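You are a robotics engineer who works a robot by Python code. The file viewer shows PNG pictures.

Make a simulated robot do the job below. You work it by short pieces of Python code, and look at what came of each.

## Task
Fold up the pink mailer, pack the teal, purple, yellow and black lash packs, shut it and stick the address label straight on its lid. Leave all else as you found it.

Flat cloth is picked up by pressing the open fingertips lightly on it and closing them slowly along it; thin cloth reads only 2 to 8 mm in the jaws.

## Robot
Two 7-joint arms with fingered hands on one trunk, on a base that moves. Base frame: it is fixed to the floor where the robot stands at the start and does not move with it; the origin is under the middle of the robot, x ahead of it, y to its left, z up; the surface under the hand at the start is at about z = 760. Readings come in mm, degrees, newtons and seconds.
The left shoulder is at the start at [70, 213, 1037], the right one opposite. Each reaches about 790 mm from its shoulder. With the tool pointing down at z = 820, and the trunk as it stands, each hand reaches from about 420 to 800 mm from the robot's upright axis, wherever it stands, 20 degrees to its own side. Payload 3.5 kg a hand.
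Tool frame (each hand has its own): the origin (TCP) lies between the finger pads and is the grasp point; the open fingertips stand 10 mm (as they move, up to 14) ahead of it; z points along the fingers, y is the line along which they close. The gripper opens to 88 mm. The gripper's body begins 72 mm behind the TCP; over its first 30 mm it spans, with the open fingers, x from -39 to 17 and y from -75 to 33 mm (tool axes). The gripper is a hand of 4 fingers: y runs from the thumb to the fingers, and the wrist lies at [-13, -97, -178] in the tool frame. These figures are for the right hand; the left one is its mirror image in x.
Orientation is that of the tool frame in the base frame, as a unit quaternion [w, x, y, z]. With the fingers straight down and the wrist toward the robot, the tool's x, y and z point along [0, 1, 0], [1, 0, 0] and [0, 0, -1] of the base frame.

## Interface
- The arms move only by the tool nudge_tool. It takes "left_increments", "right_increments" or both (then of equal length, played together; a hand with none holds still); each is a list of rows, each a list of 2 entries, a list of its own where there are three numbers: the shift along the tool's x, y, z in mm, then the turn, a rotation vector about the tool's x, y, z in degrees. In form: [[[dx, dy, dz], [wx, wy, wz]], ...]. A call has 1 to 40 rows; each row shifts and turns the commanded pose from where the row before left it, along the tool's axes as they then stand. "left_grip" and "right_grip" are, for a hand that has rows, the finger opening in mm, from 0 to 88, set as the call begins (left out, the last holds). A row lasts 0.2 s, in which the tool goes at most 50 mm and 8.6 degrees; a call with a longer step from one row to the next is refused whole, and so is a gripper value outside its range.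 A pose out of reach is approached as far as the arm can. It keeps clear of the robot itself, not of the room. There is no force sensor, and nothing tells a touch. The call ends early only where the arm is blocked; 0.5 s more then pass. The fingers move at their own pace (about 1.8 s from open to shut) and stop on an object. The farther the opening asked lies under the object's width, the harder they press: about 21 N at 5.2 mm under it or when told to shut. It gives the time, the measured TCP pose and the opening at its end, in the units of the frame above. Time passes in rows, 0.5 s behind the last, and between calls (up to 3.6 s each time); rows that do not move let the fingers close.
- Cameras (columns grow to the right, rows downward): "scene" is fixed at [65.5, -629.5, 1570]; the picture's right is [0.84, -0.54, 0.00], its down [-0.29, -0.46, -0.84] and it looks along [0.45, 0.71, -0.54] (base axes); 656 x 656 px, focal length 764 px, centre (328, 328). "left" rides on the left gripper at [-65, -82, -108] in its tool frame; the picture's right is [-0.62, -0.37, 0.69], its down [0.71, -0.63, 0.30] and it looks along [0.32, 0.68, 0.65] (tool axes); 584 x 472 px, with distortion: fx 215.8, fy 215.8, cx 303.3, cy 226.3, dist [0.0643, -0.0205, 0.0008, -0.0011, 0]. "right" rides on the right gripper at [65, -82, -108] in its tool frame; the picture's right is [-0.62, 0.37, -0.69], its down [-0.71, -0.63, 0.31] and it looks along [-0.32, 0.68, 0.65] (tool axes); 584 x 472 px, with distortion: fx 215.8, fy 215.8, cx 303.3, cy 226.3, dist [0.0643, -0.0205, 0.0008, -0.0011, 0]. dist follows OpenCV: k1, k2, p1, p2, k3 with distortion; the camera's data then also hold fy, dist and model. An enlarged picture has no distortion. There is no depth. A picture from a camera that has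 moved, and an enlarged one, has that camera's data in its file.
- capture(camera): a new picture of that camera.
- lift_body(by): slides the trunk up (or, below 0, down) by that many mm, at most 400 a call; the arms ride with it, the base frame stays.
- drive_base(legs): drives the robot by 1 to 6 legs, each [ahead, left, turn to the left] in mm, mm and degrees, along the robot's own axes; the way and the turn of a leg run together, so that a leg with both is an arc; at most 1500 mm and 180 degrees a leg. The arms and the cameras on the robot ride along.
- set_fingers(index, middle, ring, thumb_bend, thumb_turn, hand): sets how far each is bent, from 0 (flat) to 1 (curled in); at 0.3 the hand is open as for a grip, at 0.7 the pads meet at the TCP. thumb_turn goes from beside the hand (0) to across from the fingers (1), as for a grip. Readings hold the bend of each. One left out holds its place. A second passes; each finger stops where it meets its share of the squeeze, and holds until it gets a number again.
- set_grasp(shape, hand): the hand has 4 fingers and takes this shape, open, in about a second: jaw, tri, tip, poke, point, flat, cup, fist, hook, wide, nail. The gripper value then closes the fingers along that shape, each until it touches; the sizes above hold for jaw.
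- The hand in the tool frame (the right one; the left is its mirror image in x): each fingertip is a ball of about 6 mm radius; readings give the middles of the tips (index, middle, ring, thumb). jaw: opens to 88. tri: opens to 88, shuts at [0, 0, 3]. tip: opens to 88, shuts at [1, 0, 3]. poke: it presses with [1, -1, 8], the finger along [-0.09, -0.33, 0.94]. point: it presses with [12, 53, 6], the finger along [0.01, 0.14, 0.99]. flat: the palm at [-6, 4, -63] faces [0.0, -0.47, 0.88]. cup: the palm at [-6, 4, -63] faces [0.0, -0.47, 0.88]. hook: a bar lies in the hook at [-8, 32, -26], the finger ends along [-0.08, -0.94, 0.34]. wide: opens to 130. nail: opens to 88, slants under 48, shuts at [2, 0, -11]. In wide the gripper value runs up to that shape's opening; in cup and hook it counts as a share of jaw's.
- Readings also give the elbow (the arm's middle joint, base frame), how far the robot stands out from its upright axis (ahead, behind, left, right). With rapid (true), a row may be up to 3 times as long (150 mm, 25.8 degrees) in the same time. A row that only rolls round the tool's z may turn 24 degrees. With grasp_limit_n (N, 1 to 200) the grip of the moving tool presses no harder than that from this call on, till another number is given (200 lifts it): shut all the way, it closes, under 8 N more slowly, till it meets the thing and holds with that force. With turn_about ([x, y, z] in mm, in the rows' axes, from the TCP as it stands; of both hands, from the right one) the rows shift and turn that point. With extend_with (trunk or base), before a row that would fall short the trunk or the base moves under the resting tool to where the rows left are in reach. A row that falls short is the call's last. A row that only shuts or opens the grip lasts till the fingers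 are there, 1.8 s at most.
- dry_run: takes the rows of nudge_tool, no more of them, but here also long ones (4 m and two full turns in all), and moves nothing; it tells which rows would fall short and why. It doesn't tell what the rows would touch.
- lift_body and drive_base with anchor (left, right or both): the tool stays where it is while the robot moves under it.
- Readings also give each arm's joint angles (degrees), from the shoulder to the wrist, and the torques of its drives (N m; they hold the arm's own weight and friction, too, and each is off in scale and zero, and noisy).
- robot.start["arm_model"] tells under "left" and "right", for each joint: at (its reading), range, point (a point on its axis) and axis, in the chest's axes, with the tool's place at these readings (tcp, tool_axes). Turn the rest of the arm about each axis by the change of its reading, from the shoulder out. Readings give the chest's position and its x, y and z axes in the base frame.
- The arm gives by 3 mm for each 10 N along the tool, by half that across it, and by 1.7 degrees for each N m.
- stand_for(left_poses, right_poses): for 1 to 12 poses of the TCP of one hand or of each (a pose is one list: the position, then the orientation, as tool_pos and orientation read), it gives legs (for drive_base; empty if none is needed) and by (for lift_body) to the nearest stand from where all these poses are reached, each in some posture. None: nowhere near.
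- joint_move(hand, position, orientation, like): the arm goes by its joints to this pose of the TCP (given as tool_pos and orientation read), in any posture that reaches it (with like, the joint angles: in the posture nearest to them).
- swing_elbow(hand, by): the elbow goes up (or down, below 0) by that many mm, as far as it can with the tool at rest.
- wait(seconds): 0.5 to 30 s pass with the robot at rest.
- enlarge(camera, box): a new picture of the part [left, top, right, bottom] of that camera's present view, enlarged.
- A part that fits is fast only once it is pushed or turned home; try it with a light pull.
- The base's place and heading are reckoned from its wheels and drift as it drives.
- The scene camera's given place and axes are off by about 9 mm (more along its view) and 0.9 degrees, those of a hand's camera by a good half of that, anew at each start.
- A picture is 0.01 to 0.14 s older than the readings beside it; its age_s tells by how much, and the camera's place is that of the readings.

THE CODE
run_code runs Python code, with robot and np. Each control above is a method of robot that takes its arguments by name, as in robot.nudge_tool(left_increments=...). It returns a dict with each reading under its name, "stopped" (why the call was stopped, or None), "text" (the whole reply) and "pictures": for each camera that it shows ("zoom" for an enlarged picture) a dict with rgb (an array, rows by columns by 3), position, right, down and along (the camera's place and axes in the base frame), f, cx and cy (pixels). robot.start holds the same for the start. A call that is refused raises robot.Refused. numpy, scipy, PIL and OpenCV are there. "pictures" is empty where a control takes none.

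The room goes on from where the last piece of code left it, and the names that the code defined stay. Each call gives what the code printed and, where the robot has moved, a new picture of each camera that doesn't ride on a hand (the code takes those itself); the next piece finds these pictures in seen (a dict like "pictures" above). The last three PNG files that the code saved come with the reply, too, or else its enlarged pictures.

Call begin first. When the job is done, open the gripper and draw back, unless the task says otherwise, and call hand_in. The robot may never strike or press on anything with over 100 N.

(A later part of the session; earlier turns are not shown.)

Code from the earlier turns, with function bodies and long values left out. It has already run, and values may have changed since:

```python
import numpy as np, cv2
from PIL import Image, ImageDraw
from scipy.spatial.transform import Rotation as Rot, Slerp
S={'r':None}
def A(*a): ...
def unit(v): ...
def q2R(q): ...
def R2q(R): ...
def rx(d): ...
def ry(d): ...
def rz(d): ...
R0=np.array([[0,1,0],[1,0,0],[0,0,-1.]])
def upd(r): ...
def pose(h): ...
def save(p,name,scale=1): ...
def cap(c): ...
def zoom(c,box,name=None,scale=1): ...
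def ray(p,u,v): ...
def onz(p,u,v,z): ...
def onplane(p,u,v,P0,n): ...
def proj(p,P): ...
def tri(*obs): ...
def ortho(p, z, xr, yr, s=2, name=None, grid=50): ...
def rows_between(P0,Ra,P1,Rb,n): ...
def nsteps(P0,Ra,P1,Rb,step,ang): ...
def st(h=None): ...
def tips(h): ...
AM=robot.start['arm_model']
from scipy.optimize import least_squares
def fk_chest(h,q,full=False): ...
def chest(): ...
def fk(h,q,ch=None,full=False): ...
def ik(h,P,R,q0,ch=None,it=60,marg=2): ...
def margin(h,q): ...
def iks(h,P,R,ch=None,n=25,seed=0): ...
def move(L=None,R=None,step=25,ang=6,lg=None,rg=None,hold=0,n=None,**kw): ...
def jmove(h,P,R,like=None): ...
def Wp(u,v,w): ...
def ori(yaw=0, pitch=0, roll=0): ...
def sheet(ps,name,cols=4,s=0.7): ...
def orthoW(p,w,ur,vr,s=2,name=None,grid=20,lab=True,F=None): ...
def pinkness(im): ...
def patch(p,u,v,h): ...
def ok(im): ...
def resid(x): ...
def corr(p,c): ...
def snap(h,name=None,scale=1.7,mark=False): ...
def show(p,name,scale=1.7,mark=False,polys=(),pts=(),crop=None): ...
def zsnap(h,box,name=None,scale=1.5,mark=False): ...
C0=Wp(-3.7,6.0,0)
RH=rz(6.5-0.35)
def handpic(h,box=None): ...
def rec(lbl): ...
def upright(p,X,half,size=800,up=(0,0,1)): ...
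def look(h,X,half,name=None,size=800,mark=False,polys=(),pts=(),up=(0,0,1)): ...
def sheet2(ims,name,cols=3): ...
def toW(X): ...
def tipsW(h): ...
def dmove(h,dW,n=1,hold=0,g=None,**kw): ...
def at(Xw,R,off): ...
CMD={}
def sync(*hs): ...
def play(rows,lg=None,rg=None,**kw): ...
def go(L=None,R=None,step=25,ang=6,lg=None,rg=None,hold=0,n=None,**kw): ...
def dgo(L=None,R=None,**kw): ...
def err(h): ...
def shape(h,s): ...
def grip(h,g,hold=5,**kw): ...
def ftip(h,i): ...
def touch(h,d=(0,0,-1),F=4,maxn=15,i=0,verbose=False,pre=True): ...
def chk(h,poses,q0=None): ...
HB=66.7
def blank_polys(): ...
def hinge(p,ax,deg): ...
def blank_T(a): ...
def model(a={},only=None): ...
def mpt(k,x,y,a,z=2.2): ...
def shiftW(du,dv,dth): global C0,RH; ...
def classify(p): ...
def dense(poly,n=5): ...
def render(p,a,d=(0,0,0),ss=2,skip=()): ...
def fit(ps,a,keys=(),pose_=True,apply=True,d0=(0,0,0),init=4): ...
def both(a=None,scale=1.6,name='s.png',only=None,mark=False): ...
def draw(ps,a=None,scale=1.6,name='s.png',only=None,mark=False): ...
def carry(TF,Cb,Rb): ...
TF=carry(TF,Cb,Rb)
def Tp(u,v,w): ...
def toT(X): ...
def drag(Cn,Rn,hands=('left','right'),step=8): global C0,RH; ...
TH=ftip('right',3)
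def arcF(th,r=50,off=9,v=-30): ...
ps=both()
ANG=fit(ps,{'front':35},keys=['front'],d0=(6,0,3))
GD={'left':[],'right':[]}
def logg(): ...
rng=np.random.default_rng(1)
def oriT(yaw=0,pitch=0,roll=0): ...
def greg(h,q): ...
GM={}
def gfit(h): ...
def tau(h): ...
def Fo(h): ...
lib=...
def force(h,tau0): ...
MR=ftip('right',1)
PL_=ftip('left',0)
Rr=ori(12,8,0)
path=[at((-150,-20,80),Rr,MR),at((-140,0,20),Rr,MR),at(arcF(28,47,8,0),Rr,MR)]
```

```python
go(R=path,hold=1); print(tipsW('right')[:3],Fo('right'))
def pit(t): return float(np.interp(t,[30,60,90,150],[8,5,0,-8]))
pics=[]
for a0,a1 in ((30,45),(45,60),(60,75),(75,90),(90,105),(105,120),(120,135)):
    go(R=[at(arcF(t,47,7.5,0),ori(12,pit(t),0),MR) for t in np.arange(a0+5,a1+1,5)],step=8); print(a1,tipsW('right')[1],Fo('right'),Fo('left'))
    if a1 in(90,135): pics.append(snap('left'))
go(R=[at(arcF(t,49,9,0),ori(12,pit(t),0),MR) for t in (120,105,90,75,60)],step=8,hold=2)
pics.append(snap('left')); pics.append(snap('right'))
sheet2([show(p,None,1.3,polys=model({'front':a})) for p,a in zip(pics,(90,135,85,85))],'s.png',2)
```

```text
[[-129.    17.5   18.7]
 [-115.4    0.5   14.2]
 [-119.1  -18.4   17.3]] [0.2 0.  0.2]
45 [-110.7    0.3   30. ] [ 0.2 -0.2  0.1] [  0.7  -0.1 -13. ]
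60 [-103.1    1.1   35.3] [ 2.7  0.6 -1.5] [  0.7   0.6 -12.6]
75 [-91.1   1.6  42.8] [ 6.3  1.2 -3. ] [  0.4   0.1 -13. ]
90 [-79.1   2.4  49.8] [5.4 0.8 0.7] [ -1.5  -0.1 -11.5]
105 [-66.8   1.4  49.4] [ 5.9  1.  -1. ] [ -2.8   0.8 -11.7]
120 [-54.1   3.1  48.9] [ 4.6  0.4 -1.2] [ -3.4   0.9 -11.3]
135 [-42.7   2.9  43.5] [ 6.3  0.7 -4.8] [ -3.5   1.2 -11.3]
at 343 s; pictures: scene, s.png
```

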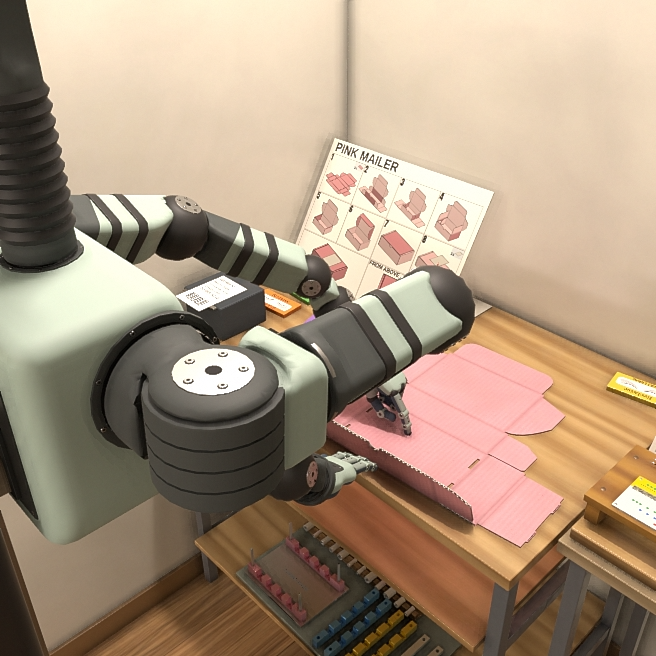

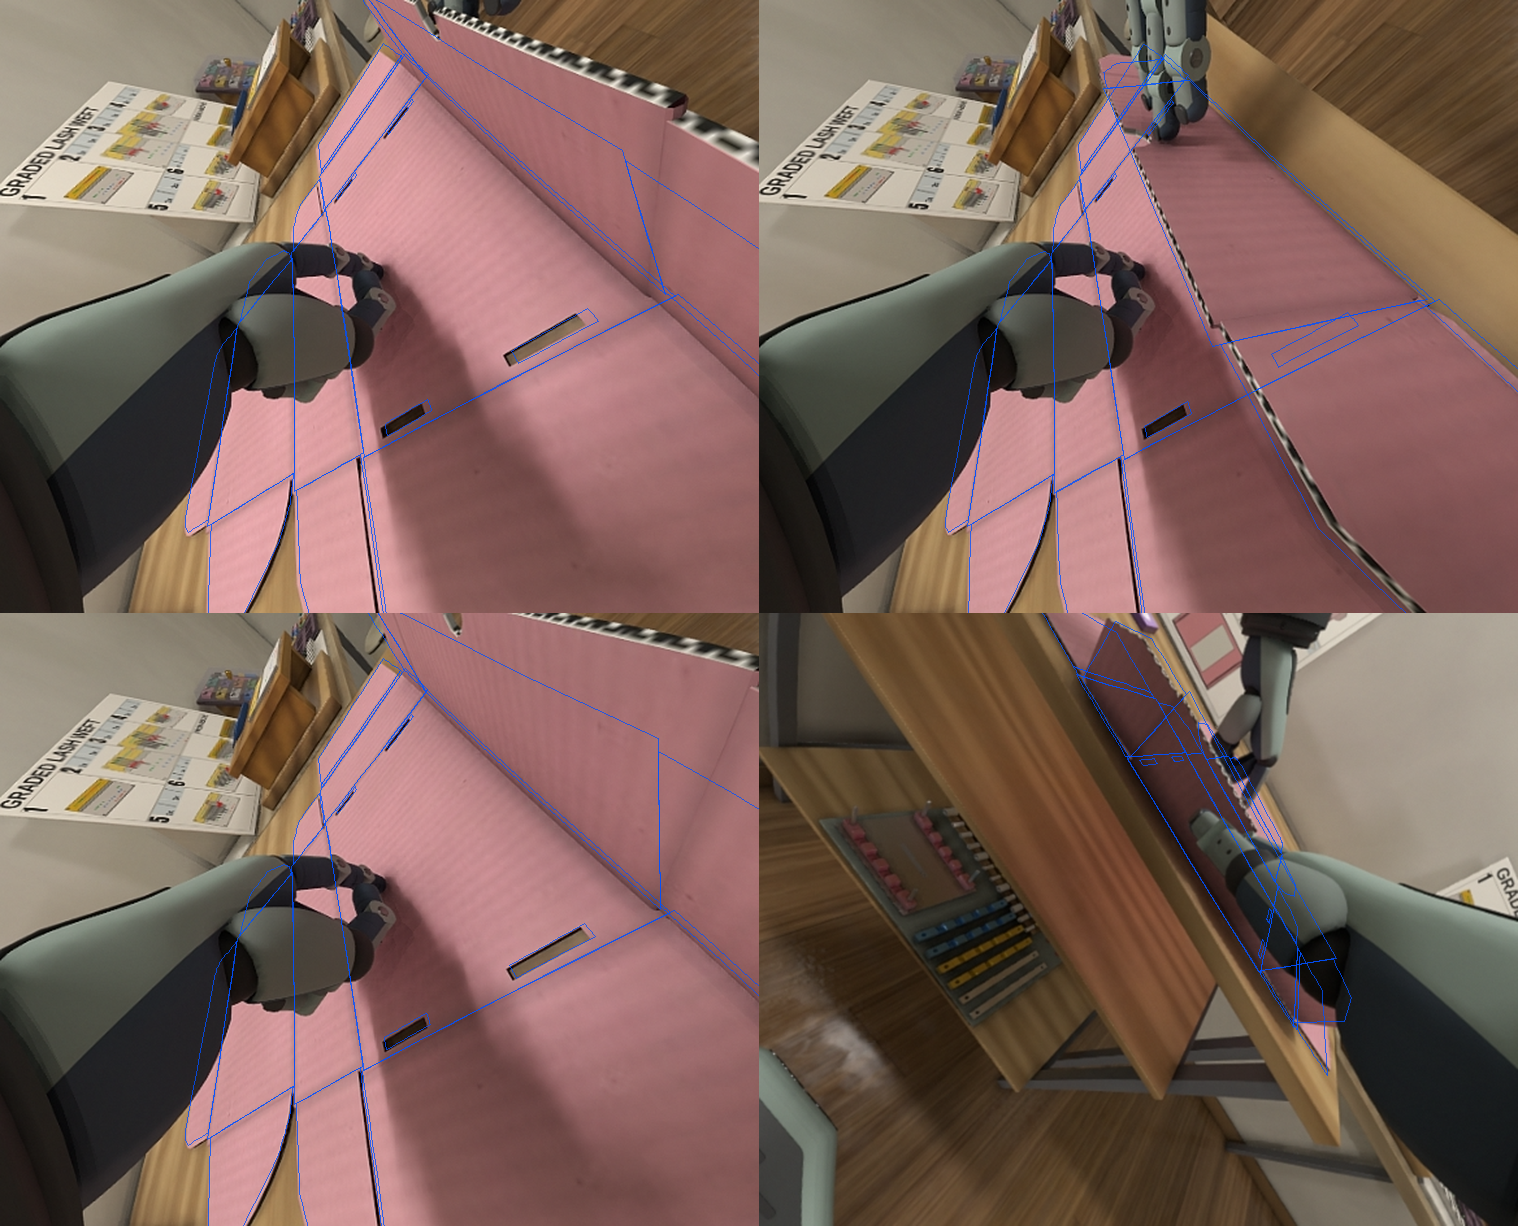

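```python
def edgeang(p,uv,key,x,y,a,rng_=(0,200)):
    best=min(np.arange(*rng_,0.5),key=lambda t:np.linalg.norm(proj(p,Wp(*mpt(key,x,y,{**a,key:t})))-uv)); return best
A1=fit([pics[1]],{'front':130},keys=['front'],pose_=False)
A2=fit(pics[2:],{'front':70},keys=['front'],pose_=False)
def pit(t): return float(np.interp(t,[30,60,90,150],[8,5,0,-8]))
go(R=[at(arcF(t,47,7.5,0),ori(12,pit(t),0),MR) for t in np.arange(70,141,10)],step=10)
for t in (150,160,166):
    go(R=at(arcF(t,47,7.5,0),ori(12,pit(t),0),MR),step=4); print(t,tipsW('right')[1],Fo('right'),Fo('left'))
p1=snap('left')
go(R=[at(arcF(t,49,9,0),ori(12,pit(t),0),MR) for t in (150,135,120,105,90,75,65)],step=8,hold=2)
p2=snap('left'); p3=snap('right')
A1=fit([p1],{'front':160},keys=['front'],pose_=False)
A2=fit([p2,p3],{'front':88},keys=['front'],pose_=False)
sheet2([show(p,None,1.3,polys=model(a)) for p,a in ((p1,A1),(p2,A2),(p3,A2))],'s.png',2)
```

```text
fit 11651 -> 11636 d [0 0 0] {'front': 129}
fit 22361 -> 20948 d [0 0 0] {'front': 73}
150 [-36.2   1.4  34. ] [ 10.8   1.4 -15. ] [ -3.   -0.  -11.5]
160 [-25.5   0.9  36.4] [  7.8   1.2 -13.9] [ -1.7  -0.1 -12.9]
166 [-22.3   2.8  36.4] [  9.6   3.1 -21. ] [ -2.8  -0.4 -11.7]
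fit 18794 -> 18794 d [0 0 0] {'front': 160}
fit 52236 -> 31052 d [0 0 0] {'front': 114}
at 352 s; pictures: scene, s.png
```

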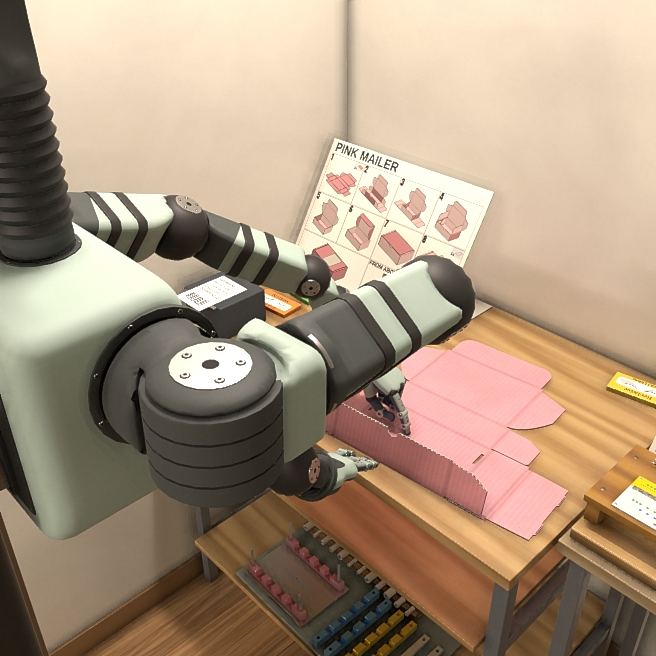

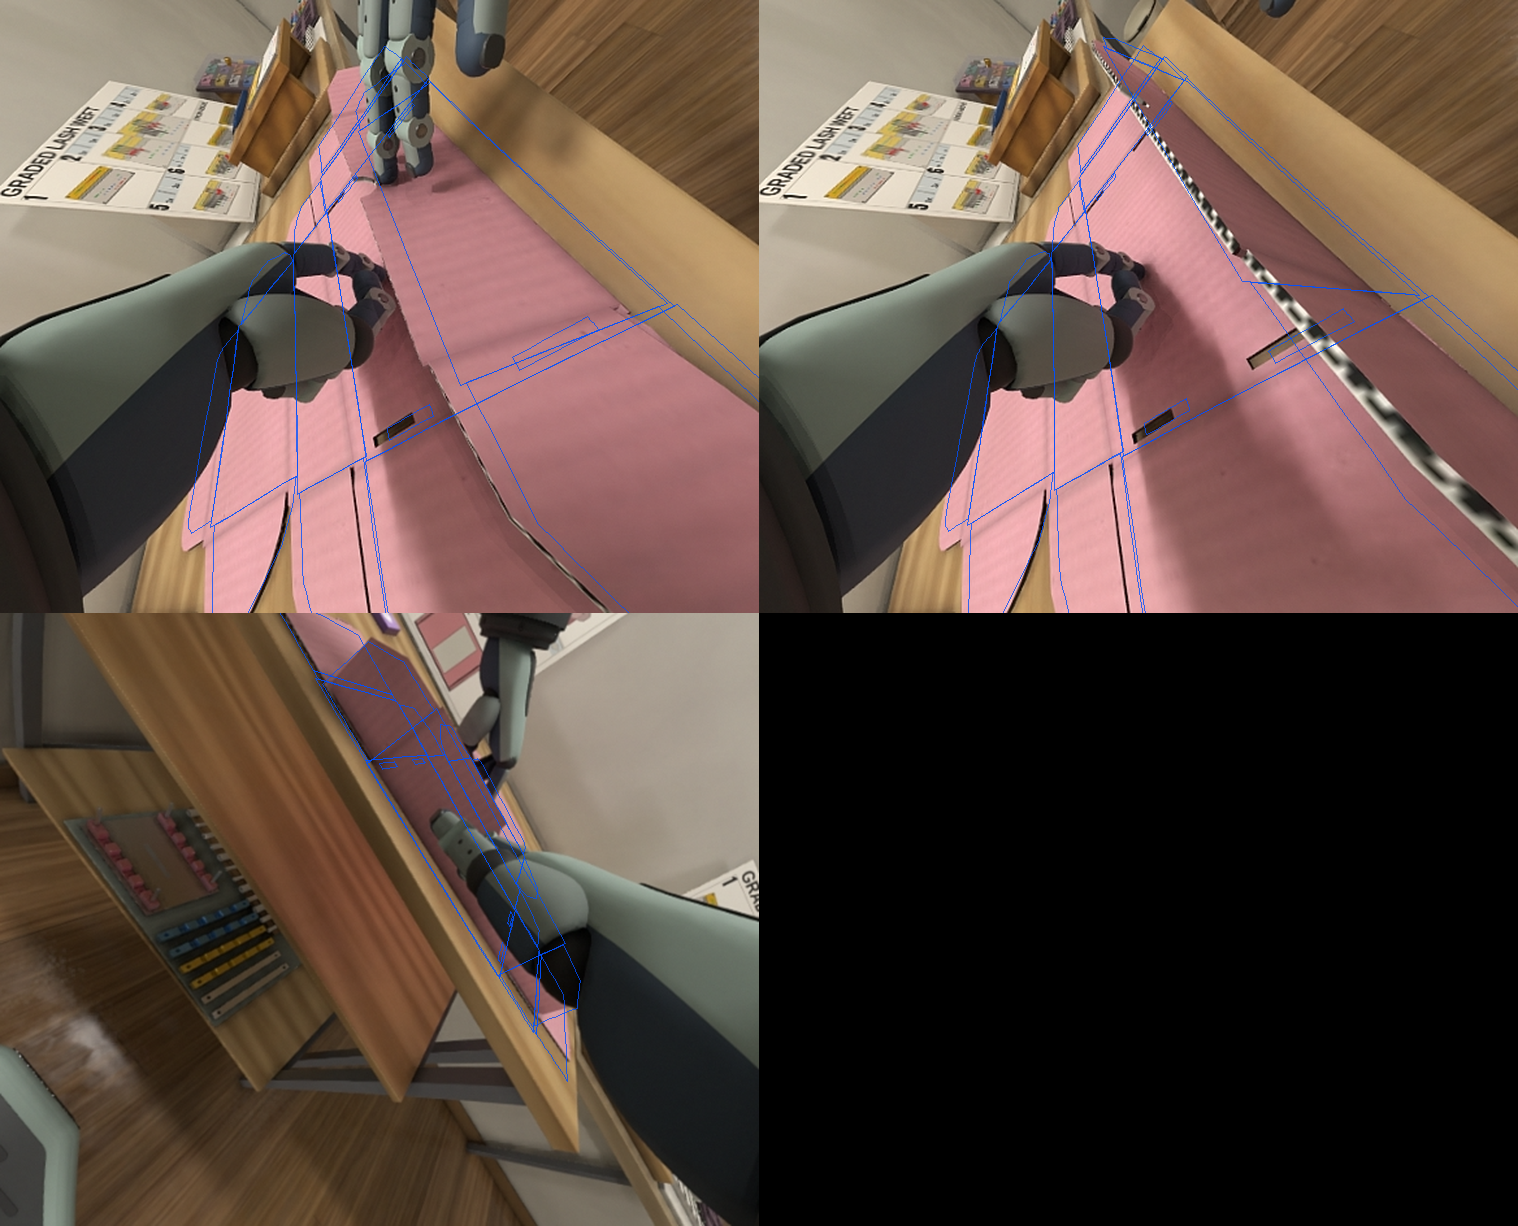

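```python
def survey(u=-20,v=150,w=120,yaw=65,pi=0,**kw):
    go(L=(Wp(u,v,w),ori(-yaw,pi,0)),R=(Wp(u,-v,w),ori(yaw,pi,0)),hold=2,**kw)
dgo(L=(0,0,70),R=(-10,0,70))
survey()
ps=both(); ANG=fit(ps,{'front':100},keys=['front'],d0=(10,0,1)); draw(ps,ANG); st(); print(toT(C0))
```

```text
fit 21747 -> 18144 d [12.5  0.2  2.6] {'front': 100}
C0 [652.5  72.4 760. ] heading 16.81
left P [583.1 212.6 879.4] y [0.64, -0.77, 0.0] z [0.0, 0.0, -1.0] g 0.0 point j [89, 46, 71, 95, 34, -5, -102] el [313, 430, 1193]
right P [653.6 -79.9 879.6] y [0.19, 0.98, 0.0] z [0.0, 0.0, -1.0] g 80.6 flat j [111, 27, 21, 89, -8, -20, -84] el [485, -298, 1280]
[-37.8   8.4   0. ]
at 357 s; pictures: scene, s.png
```

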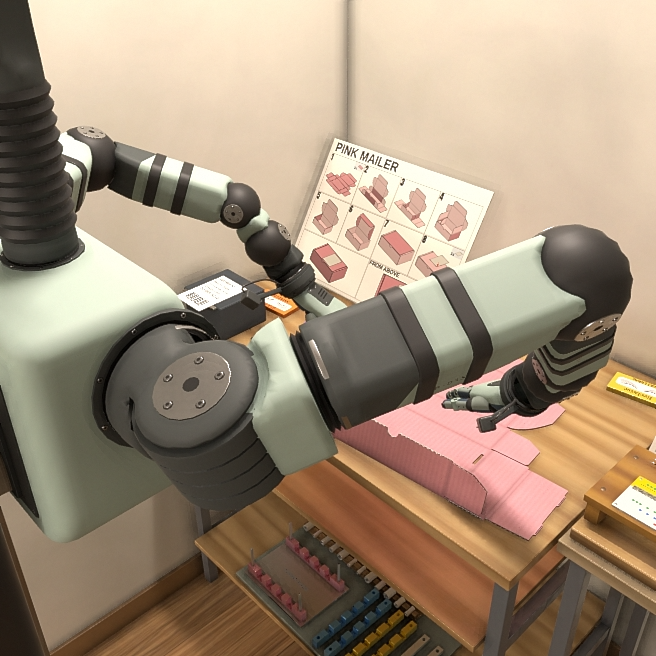

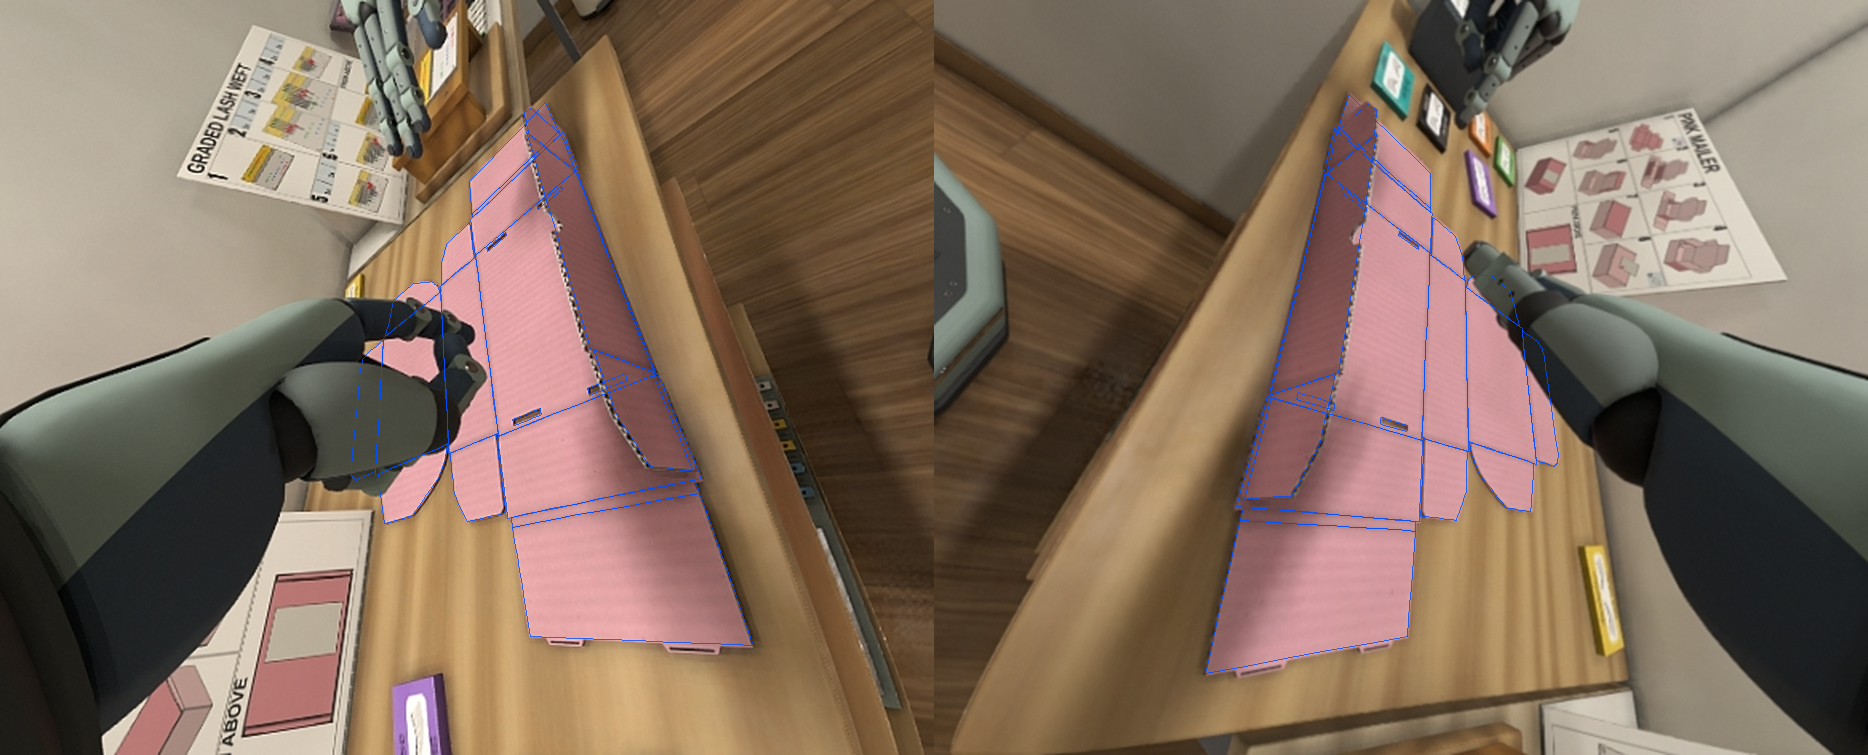

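```python
shape('right','point'); upd(robot.wait(seconds=0.8))
PT={'left':ftip('left',0),'right':ftip('right',0)}; print(S['r']['right_fingertips'])
def P2(u,v,w,yaw,pi=0,ro=0,off=None):
    off=off or PT
    return dict(L=at((u,v,w),ori(-yaw,pi,-ro),off['left']),R=at((u,-v,w),ori(yaw,pi,ro),off['right']))
go(**P2(-35,70,100,75)); go(**P2(-35,70,50,75),hold=1)
go(**P2(-49,70,50,75),step=5)
drag(Tp(-106,8,0),TF[1],step=7); print(Fo('left'),Fo('right'))
dgo(L=(8,0,0),R=(8,0,0)); dgo(L=(0,0,60),R=(0,0,60))
survey()
ps=both(); ANG=fit(ps,ANG,keys=['front']); draw(ps,ANG); st(); print(toT(C0))
```

```text
[[10.4, 52.8, 0.3], [-8.6, -6.1, -48.0], [-20.8, -8.0, -52.3], [15.0, 26.5, -22.2]]
[ 0.3 -0.7 -0.9] [-0.4  0.1  0.5]
fit 24822 -> 20388 d [ 2.4 -1.6 -1.7] {'front': 106}
C0 [588.2  58.2 760. ] heading 9.01
left P [539.  202.7 878.1] y [0.59, -0.81, 0.0] z [0.0, -0.0, -1.0] g 80.6 point j [89, 52, 70, 105, 34, -2, -103] el [289, 448, 1195]
right P [590.9 -90.1 881.6] y [0.25, 0.97, 0.0] z [0.0, 0.0, -1.0] g 0.0 point j [118, 32, 17, 108, -8, -7, -85] el [474, -322, 1304]
[-103.6    6.4    0. ]
at 368 s; pictures: scene, s.png
```

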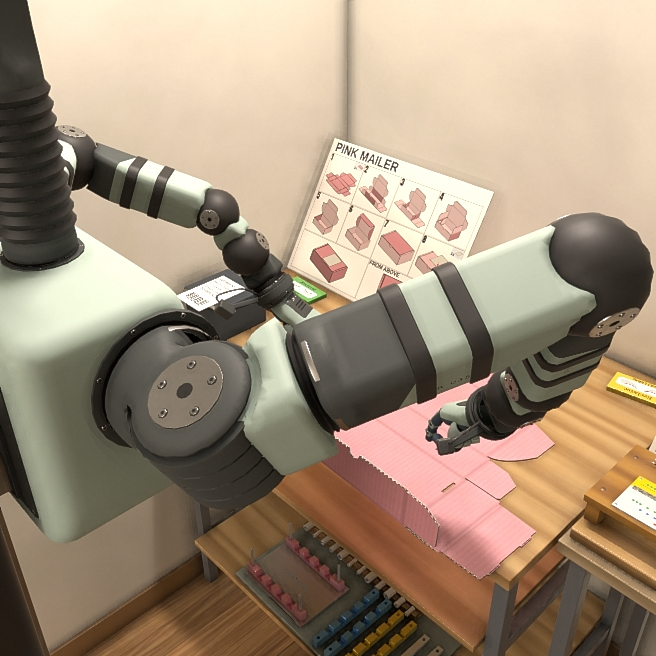

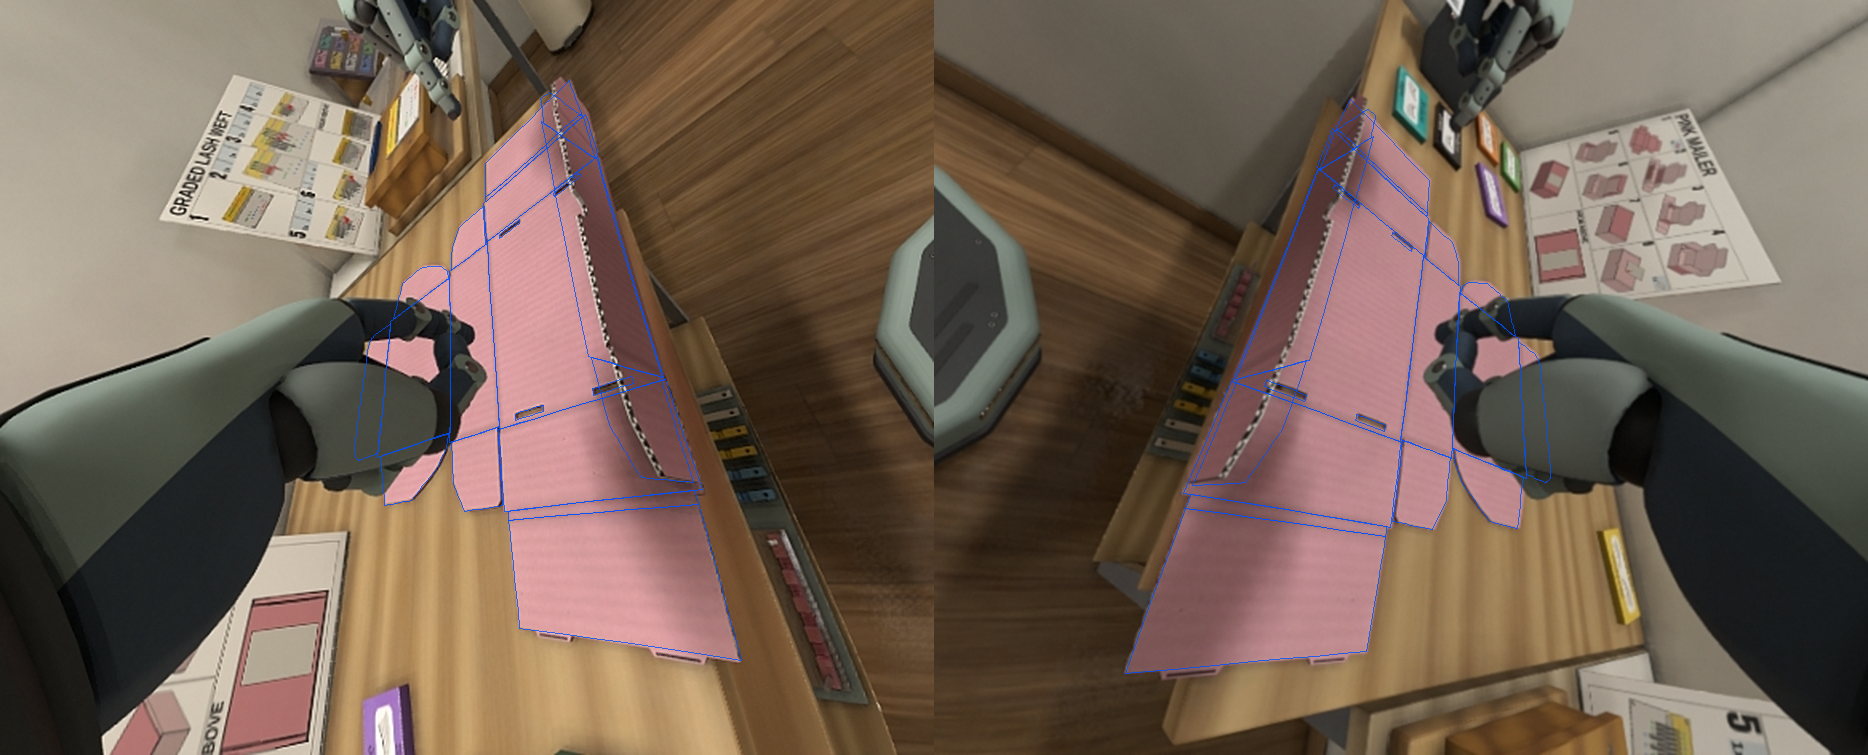

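```python
lib=r'''
EDGE={'front':[(-129.7,-100),(-129.7,100)]}
for s_,n_ in ((1,'L'),(-1,'R')):
    EDGE['fe'+n_]=[(-127.5,s_*112),(-125,s_*143),(-111,s_*167)]; EDGE['be'+n_]=[(127.5,s_*112),(125,s_*143),(111,s_*167)]
def edgefit(ps,a,key,rng=(-20,150),edge=None,panel=None,show_=True):
    pts=dense(np.array(edge or EDGE[key],float),30); sc=[]; ts=np.arange(rng[0],rng[1],0.5); M=[]
    for p in ps:
        im=np.asarray(p['rgb']).astype(np.float32); g=im.mean(-1); sat=(im[...,0]-im[...,1])/(g+20)
        hp=np.abs(g-cv2.GaussianBlur(g,(0,0),2)); M.append(cv2.GaussianBlur(np.minimum(hp,30)*np.clip(1.3-sat*4,0,1),(0,0),0.9))
    for t in ts:
        T=blank_T({**a,key:t})[panel or key]; X=(np.c_[pts,np.full(len(pts),1.2),np.ones(len(pts))]@T.T)[:,:3]@RH.T+C0
        sc.append([cv2.remap(m,*proj(p,X).astype(np.float32).T[:,None,:],cv2.INTER_LINEAR).mean() for p,m in zip(ps,M)])
    sc=np.array(sc); t=ts[sc.sum(1).argmax()]
    if show_: print(key,t,'each',ts[sc.argmax(0)],sc.max(0))
    return {**a,key:float(t)}
'''
open('/workdir/lib13.py','w').write(lib); exec(lib)
ANG=edgefit(ps,ANG,'front',(60,130))
upd(robot.wait(seconds=20)); ps=both(); ANG=edgefit(ps,ANG,'front',(60,130)); draw(ps,ANG)
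```

```text
front 95.0 each [95. 95.] [15.5 14.7]
front 95.0 each [95. 95.] [15.6 15. ]
at 388 s; pictures: scene, s.png
```

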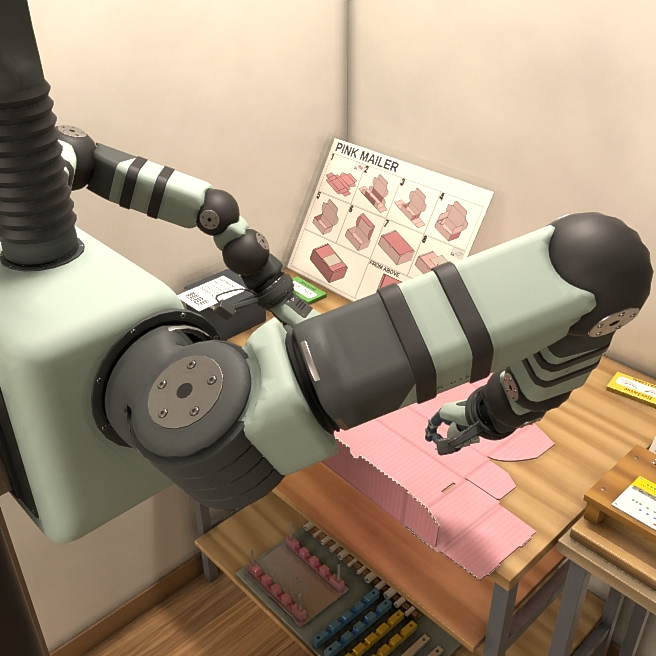

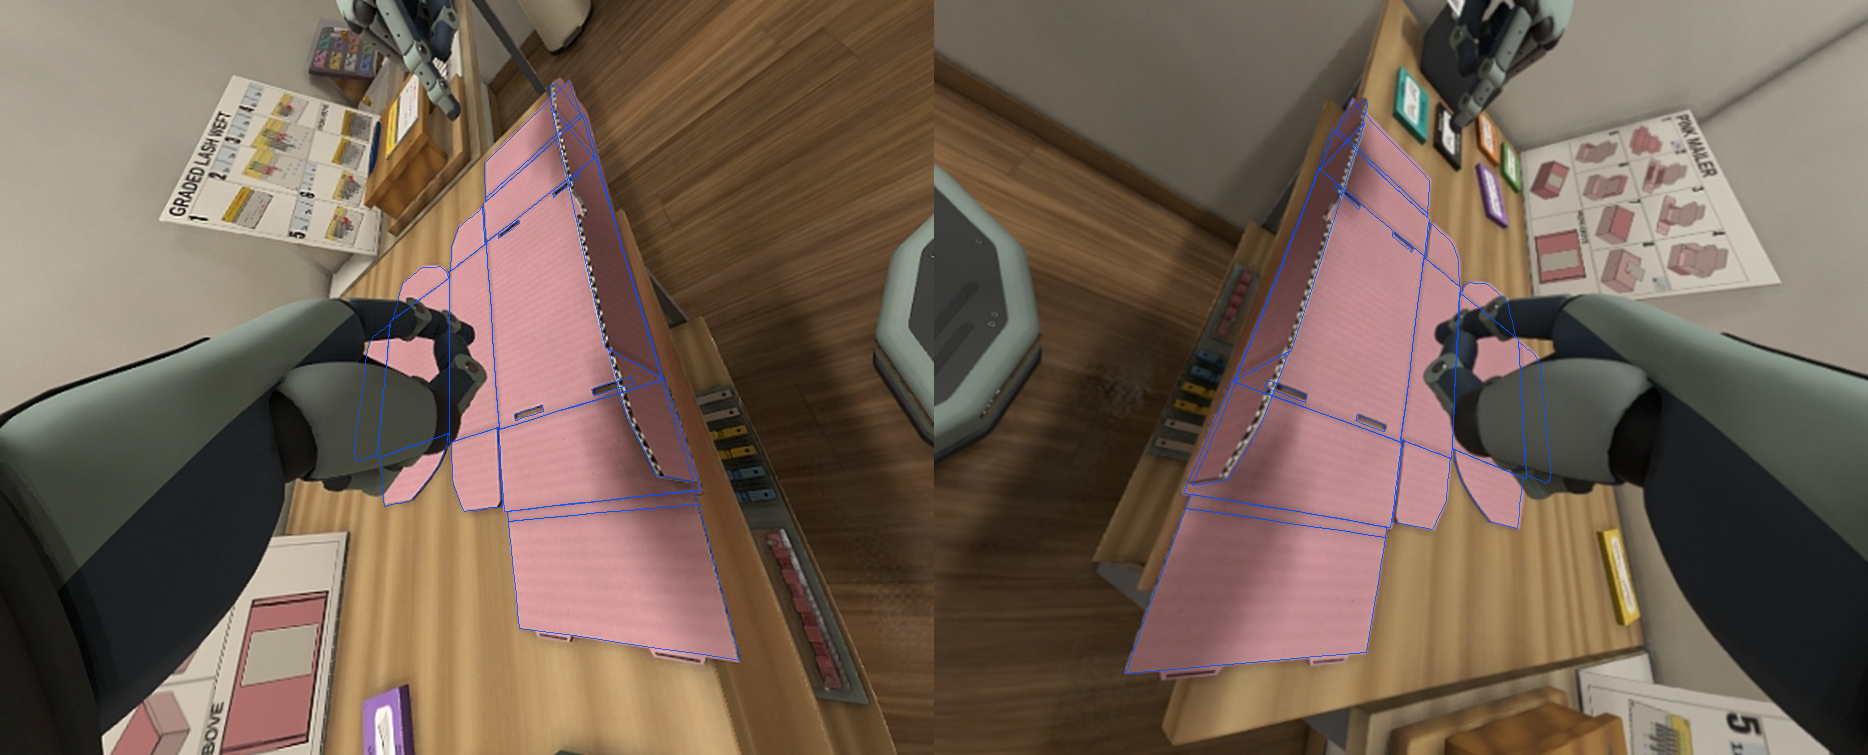

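```python
Rl=ori(-85,0,18); print(Rl.T@RH)
print('cam',toW(at((118,15,8),Rl,PT['left'])[0]+Rl@A(-65,-82,-108)))
def arcB(ph,r,off=7.5,v=0):
    t=np.radians(ph); return (HB-r*np.cos(t)-off*np.sin(t), v, 1+r*np.sin(t)-off*np.cos(t))
MR=A(-9.2,89.3,-15.4)
Rr=ori(25,32,0)
o=iks('right',*at((-100,0,-12),Rr,MR)); print([(round(m),np.round(q).astype(int).tolist(),np.round(e).astype(int).tolist()) for m,q,e in o[:4]])
chk('right',[at((-110,-20,60),Rr,MR),at((-100,0,-12),Rr,MR),at(arcB(0,124),Rr,MR),at(arcB(30,118),ori(25,25,0),MR),at(arcB(65,110),ori(25,10,0),MR)],o[0][1])
chk('left',[at((118,15,8),Rl,PT['left'])])
```

```text
[[ 0.9  0.1  0.3]
 [ 0.1 -1.   0. ]
 [ 0.3  0.  -1. ]]
cam [ 23.2 142.5  94.4]
[(22, [10, 26, 83, 87, -62, 15, -148], [275, -317, 934]), (21, [11, 26, 81, 87, -63, 16, -147], [278, -316, 934]), (18, [14, 26, 75, 86, -66, 18, -145], [292, -312, 936]), (12, [20, 24, 65, 84, -72, 24, -141], [314, -300, 940])]
right [-175.1  -40.2   -0.4] e 0.3 m 11 [11, 36, 80, 109, -67, 20, -161]
right [-165.1  -20.2  -72.4] e 0.2 m 22 [10, 26, 82, 87, -62, 15, -148]
right [-122.4  -20.2  -66.9] e 0.0 m 27 [15, 27, 84, 86, -57, 18, -144]
right [-110.6  -23.1    1.8] e 0.0 m 20 [21, 34, 86, 108, -52, 36, -152]
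right [-67.8 -27.7  66.9] e 0.0 m 25 [28, 36, 113, 119, 6, 63, -120]
left [125.1  69.1  11.7] e 0.0 m 34 [73, 11, 64, 42, 18, -25, -133]
at 388 s; pictures: none, as the robot has not moved
```

```python
Rl=ori(-85,0,-18); print('cam',toW(at((118,15,8),Rl,PT['left'])[0]+Rl@A(-65,-82,-108)))
go(L=[at((116,15,110),Rl,PT['left']),at((116,15,15),Rl,PT['left'])],hold=1)
tl=touch('left',F=9,i=0,maxn=20)
shape('right','flat'); 
go(R=at((-100,-60,140),ori(45,10,0),MR))
jmove('right',*at((-115,-30,90),Rr,MR),like=[14,36,85,110,-60,25,-155]); sync('right'); MR=ftip('right',1)
go(R=[at((-105,-5,-13),Rr,MR),at(arcB(0,126,13,0),Rr,MR)],hold=1); print(tipsW('right'),Fo('right')); st()
ps=both(ANG,mark=True)
```

```text
cam [ 89.6 148.3 126.9]
NOTE ['left hand out of reach, approached as far as the arm can: row 6 (row 6: the arm is stretched; short by 6.0 mm and 1.0 degrees)']
NOTE ['left hand out of reach, approached as far as the arm can: row 1 (row 1: the arm is stretched; short by 3.0 mm and 0.0 degrees)']
no contact
touch left tip [90.  31.2 89.3] F [ 0.2 -0.1  0.5] err [-28.5  16.8  96.8]
[[ -78.7   12.5  -13.7]
 [ -62.3   -0.2  -12.2]
 [ -62.   -21.6  -12.8]
 [-123.1   19.2  -14.4]] [-0.1  0.1  0.9]
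left P [666.3 155.7 847.5] y [0.31, -0.95, -0.01] z [-0.24, -0.07, -0.97] g 80.6 point j [77, 0, 38, 13, 1, -74, -85] el [411, 234, 1115]
right P [466.   17.5 687. ] y [0.7, 0.48, 0.52] z [0.44, 0.29, -0.85] g 0.0 flat j [16, 26, 80, 85, -59, 19, -143] el [300, -311, 940]
at 413 s; pictures: scene, s.png
```

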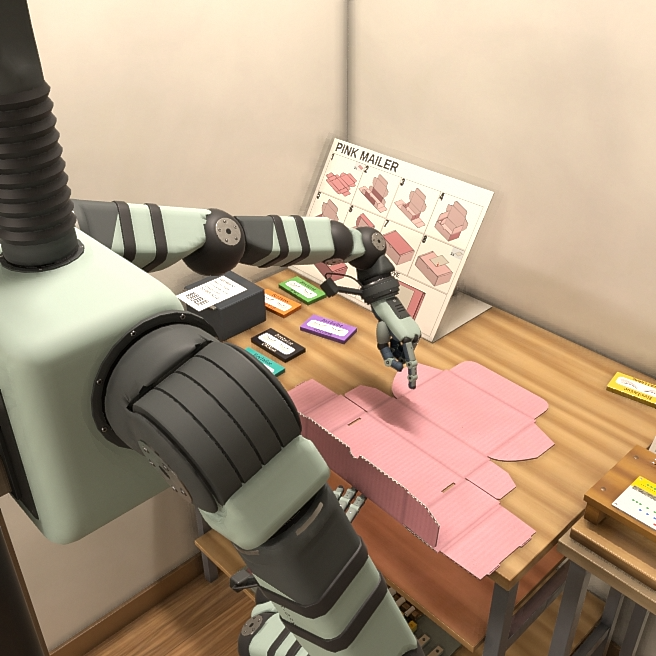

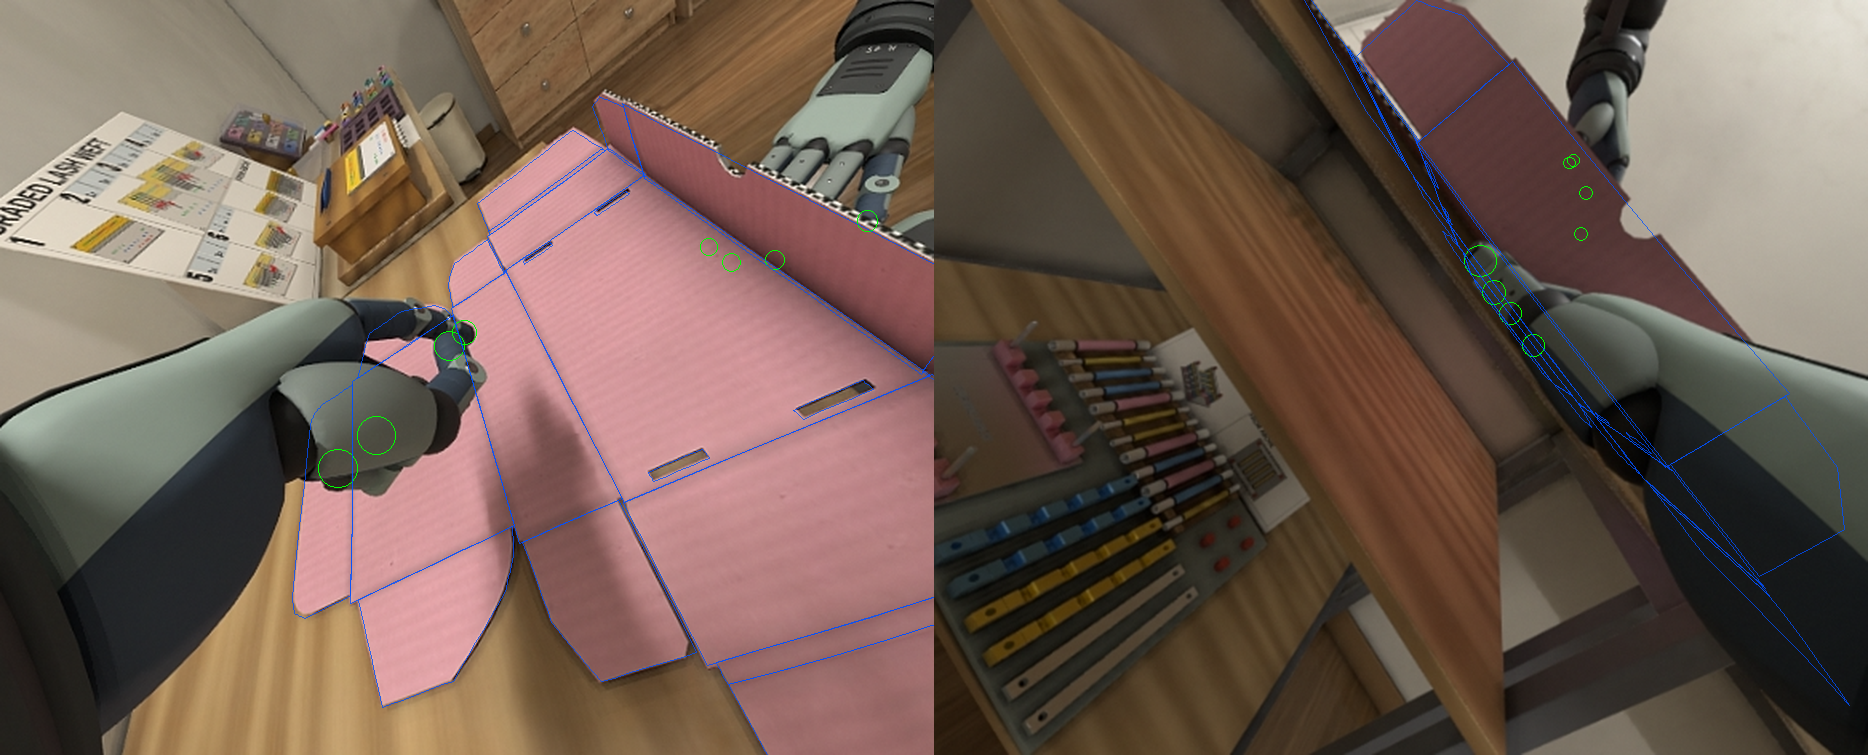

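```python
lib=r'''
def play(rows,lg=None,rg=None,**kw):
    N=len(next(iter(rows.values())))
    for i in range(0,N,40):
        a={h+'_increments':rr[i:i+40] for h,rr in rows.items()}
        if i==0:
            if lg is not None: a['left_grip']=lg
            if rg is not None: a['right_grip']=rg
        r=upd(robot.nudge_tool(**a,**kw))
        for h,rr in rows.items():
            P,R=CMD[h]
            for d,w in rr[i:i+40]: P=P+R@np.array(d,float); R=R@Rot.from_rotvec(np.radians(w)).as_matrix()
            CMD[h]=(P,R)
        ex=[l for l in r['text'].split('\n') if not any(l.startswith(k) for k in ('t:','left_','right_','trunk travel','robot x','stands out','chest ','left joints allow','right joints allow'))]
        if ex: print('NOTE',ex)
        if r['stopped'] or 'out of reach' in r['text']:
            sync(*rows.keys()); raise RuntimeError('stopped: '+str(r['stopped']))
    return r
def clear_pts(h,P,R):
    s=1 if h=='right' else -1
    return {'cam':toW(P+R@A(65*s,-82,-108)),'wrist':toW(P+R@A(-13*s,-97,-178))}
'''
open('/workdir/lib14.py','w').write(lib); exec(lib)
sync('left')
c,Cx=chest()
for dz in (0,-80):
  for yaw,pi,ro in ((-85,0,-10),(-80,-10,-8),(-75,-15,-10),(-85,-10,0),(-70,-20,-12)):
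    R_=ori(yaw,pi,ro); P_,_=at((116,15,8),R_,PT['left']); q,e=ik('left',P_,R_,S['r']['left_joint angles'],(c+A(0,0,dz),Cx))
    print(dz,yaw,pi,ro,round(e,1),np.round(q),clear_pts('left',P_,R_))
for ph in (45,55,65):
    print(ph,[np.round(Wv) for Wv in [(hinge((HB,0,1.2),(0,1,0),ph)@np.r_[x,1])[[0,2]] for x in (A(-66.7,0,1),A(-61,0,64))]])
```

```text
0 -85 0 -10 48.7 [ 75.   2.  40.  24.  -0. -59. -93.] {'cam': array([ 71.3, 146.9, 123.4]), 'wrist': array([158.6, 169.6, 178.8])}
0 -80 -10 -8 30.9 [ 78.  -2.  29.  24.  -0. -55. -82.] {'cam': array([ 59.8, 120.3, 143.9]), 'wrist': array([144.7, 139.9, 204.1])}
0 -75 -15 -10 28.9 [ 79.  -5.  24.  24.  -0. -55. -72.] {'cam': array([ 58. , 103.8, 154.5]), 'wrist': array([143.9, 127. , 211.9])}
0 -85 -10 0 19.0 [ 78.  -3.  28.  24.  -0. -51. -90.] {'cam': array([ 53.6, 124.5, 137.8]), 'wrist': array([131.1, 133.9, 209.3])}
0 -70 -20 -12 29.6 [ 80.  -7.  20.  24.  -0. -56. -63.] {'cam': array([ 58.9,  87.1, 163.7]), 'wrist': array([145.5, 114.6, 218. ])}
-80 -85 0 -10 23.3 [ 82.   2.  39.  24.   0. -65. -88.] {'cam': array([ 71.3, 146.9, 123.4]), 'wrist': array([158.6, 169.6, 178.8])}
-80 -80 -10 -8 6.6 [ 82.  -4.  28.  18.  -0. -65. -78.] {'cam': array([ 59.8, 120.3, 143.9]), 'wrist': array([144.7, 139.9, 204.1])}
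-80 -75 -15 -10 5.1 [ 78.  -8.  23.   6.   0. -72. -69.] {'cam': array([ 58. , 103.8, 154.5]), 'wrist': array([143.9, 127. , 211.9])}
-80 -85 -10 0 0.1 [ 87.  -3.  28.  28.   2. -57. -88.] {'cam': array([ 53.6, 124.5, 137.8]), 'wrist': array([131.1, 133.9, 209.3])}
-80 -70 -20 -12 7.5 [ 77. -10.  19.   4.   0. -74. -60.] {'cam': array([ 58.9,  87.1, 163.7]), 'wrist': array([145.5, 114.6, 218. ])}
45 [array([-28.,  95.]), array([ 21., 136.])]
55 [array([-10., 110.]), array([ 45., 142.])]
65 [array([ 10., 122.]), array([ 70., 143.])]
at 413 s; pictures: none, as the robot has not moved
```

```python
go(R=[at((-110,-20,-13),Rr,MR),at((-115,-40,100),Rr,MR)])
go(L=(Wp(20,150,130),ori(-65,0,0)))
jmove('right',Wp(20,-170,130),ori(65,0,0),like=[85,50,75,100,35,-5,-103]); sync('right')
upd(robot.drive_base(legs=[[65,0,0]])); sync(); print(S['r']['robot x, y, heading'],S['r']['stands out'])
survey(u=0)
ps=both(); Cb,Rb=C0.copy(),RH.copy(); ANG=fit(ps,ANG); TF=carry(TF,Cb,Rb)
lib=r'''
def capsule(a,b,r0,r1=None,n=None):
    a,b=np.array(a,float),np.array(b,float); r1=r0 if r1 is None else r1; n=n or int(max(2,np.ceil(np.linalg.norm(b-a)/(0.9*min(r0,r1)))+1))
    return [np.r_[a+(b-a)*t,r0+(r1-r0)*t] for t in np.linspace(0,1,n)]
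def chain(m,t,Ls,sign,nrm):
    # planar chain with equal joint bends from m to t; bulging toward sign*nrm
    d=t-m; D=np.linalg.norm(d); e=d/D; n=unit(nrm-(nrm@e)*e)*sign; best=None
    for b in np.radians(np.arange(0,120,2)):
        P=np.cumsum([[0,0]]+[[L*np.cos(-b*i),L*np.sin(-b*i)] for i,L in enumerate(Ls)],0); x=abs(np.linalg.norm(P[-1])-D)
        if best is None or x<best[0]: best=(x,P)
    P=best[1]; a=-np.arctan2(P[-1,1],P[-1,0]); P=P@np.array([[np.cos(a),np.sin(a)],[-np.sin(a),np.cos(a)]])*D/np.linalg.norm(P[-1])
    return [m+e*p[0]+n*p[1] for p in P]
def hand_model(h,ft=None):
    s=1 if h=='right' else -1; ft=np.array(ft if ft is not None else S['r'][h+'_fingertips'],float)*[s,1,1]; sp=[]; lab=[]
    def add(l,c): sp.extend(c); lab.extend([l]*len(c))
    for i,(m,Ls) in enumerate((((6,24,-62),(34,21,15)),((-10,26,-63),(38,24,15)),((-26,23,-65),(36,22,15)))):
        m=A(*m); d=unit(ft[i]-m); P=chain(m,ft[i],Ls,1,A(0,d[2],-d[1]))
        add('f%d'%i,capsule(P[0],P[1],8,7.5)+capsule(P[1],P[2],7.5,7)); add('t%d'%i,capsule(P[2],P[3],7,6))
    m=A(2,-22,-82); d=unit(ft[3]-m); P=chain(m,ft[3],(46,30,21),1,A(0.6*(ft[3][0]>12),-d[2],d[1]))
    add('thenar',capsule(P[0],P[1],14,11)); add('f3',capsule(P[1],P[2],8.5)); add('t3',capsule(P[2],P[3],8.5,7))
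    for x in (3,-11,-25): add('palm',capsule((x,16,-70),(x*0.7-3,-45,-104),12,17))
    add('flange',capsule((-13,-58,-127),(-13,-80,-156),32)); add('wrist',[A(-13,-97,-178,42)])
    add('cam',[A(69,-90,-116,22)]+capsule((60,-92,-128),(15,-75,-145),8))
    sp=np.array(sp); sp[:,0]*=s; return sp,np.array(lab)
def place(sp,P,R): return np.c_[sp[:,:3]@R.T+P,sp[:,3]]
def draw_sph(p,sp,scale=1.6):
    im=show(p,None,scale); D=ImageDraw.Draw(im,'RGBA')
    for x in sp:
        d=(x[:3]-p['position'])@p['along']
        if d>10:
            u,v=(proj(p,x[:3])+.5)*scale; r=x[3]*p['f']/d*scale; D.ellipse([u-r,v-r,u+r,v+r],outline=(0,255,0,110))
    return im
'''
open('/workdir/lib15.py','w').write(lib); exec(lib)
draw(ps,ANG); st()
sc=snap('scene'); uv=proj(sc,pose('left')[0]+A(0,40,70)); z=zsnap('scene',[uv[0]-70,uv[1]-70,uv[0]+70,uv[1]+70])
draw_sph(z,place(hand_model('left')[0],*pose('left'))).save('z1.png')
```

```text
[167.8, -13.6, 11.1] [577.0, 265.0, 359.0, 503.0]
fit 23422 -> 21631 d [-2.1  0.4 -0.3] {}
C0 [586.   58.3 760. ] heading 8.73
left P [564.1 204.9 879.5] y [0.56, -0.83, -0.0] z [-0.0, 0.0, -1.0] g 80.6 point j [122, 20, 4, 115, -23, 0, -81] el [424, 352, 1326]
right P [612.4 -88.  883.5] y [0.28, 0.96, 0.0] z [0.0, 0.0, -1.0] g 0.0 flat j [90, 60, 68, 118, 34, 4, -102] el [488, -415, 1195]
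at 423 s; pictures: scene, s.png, z1.png
```

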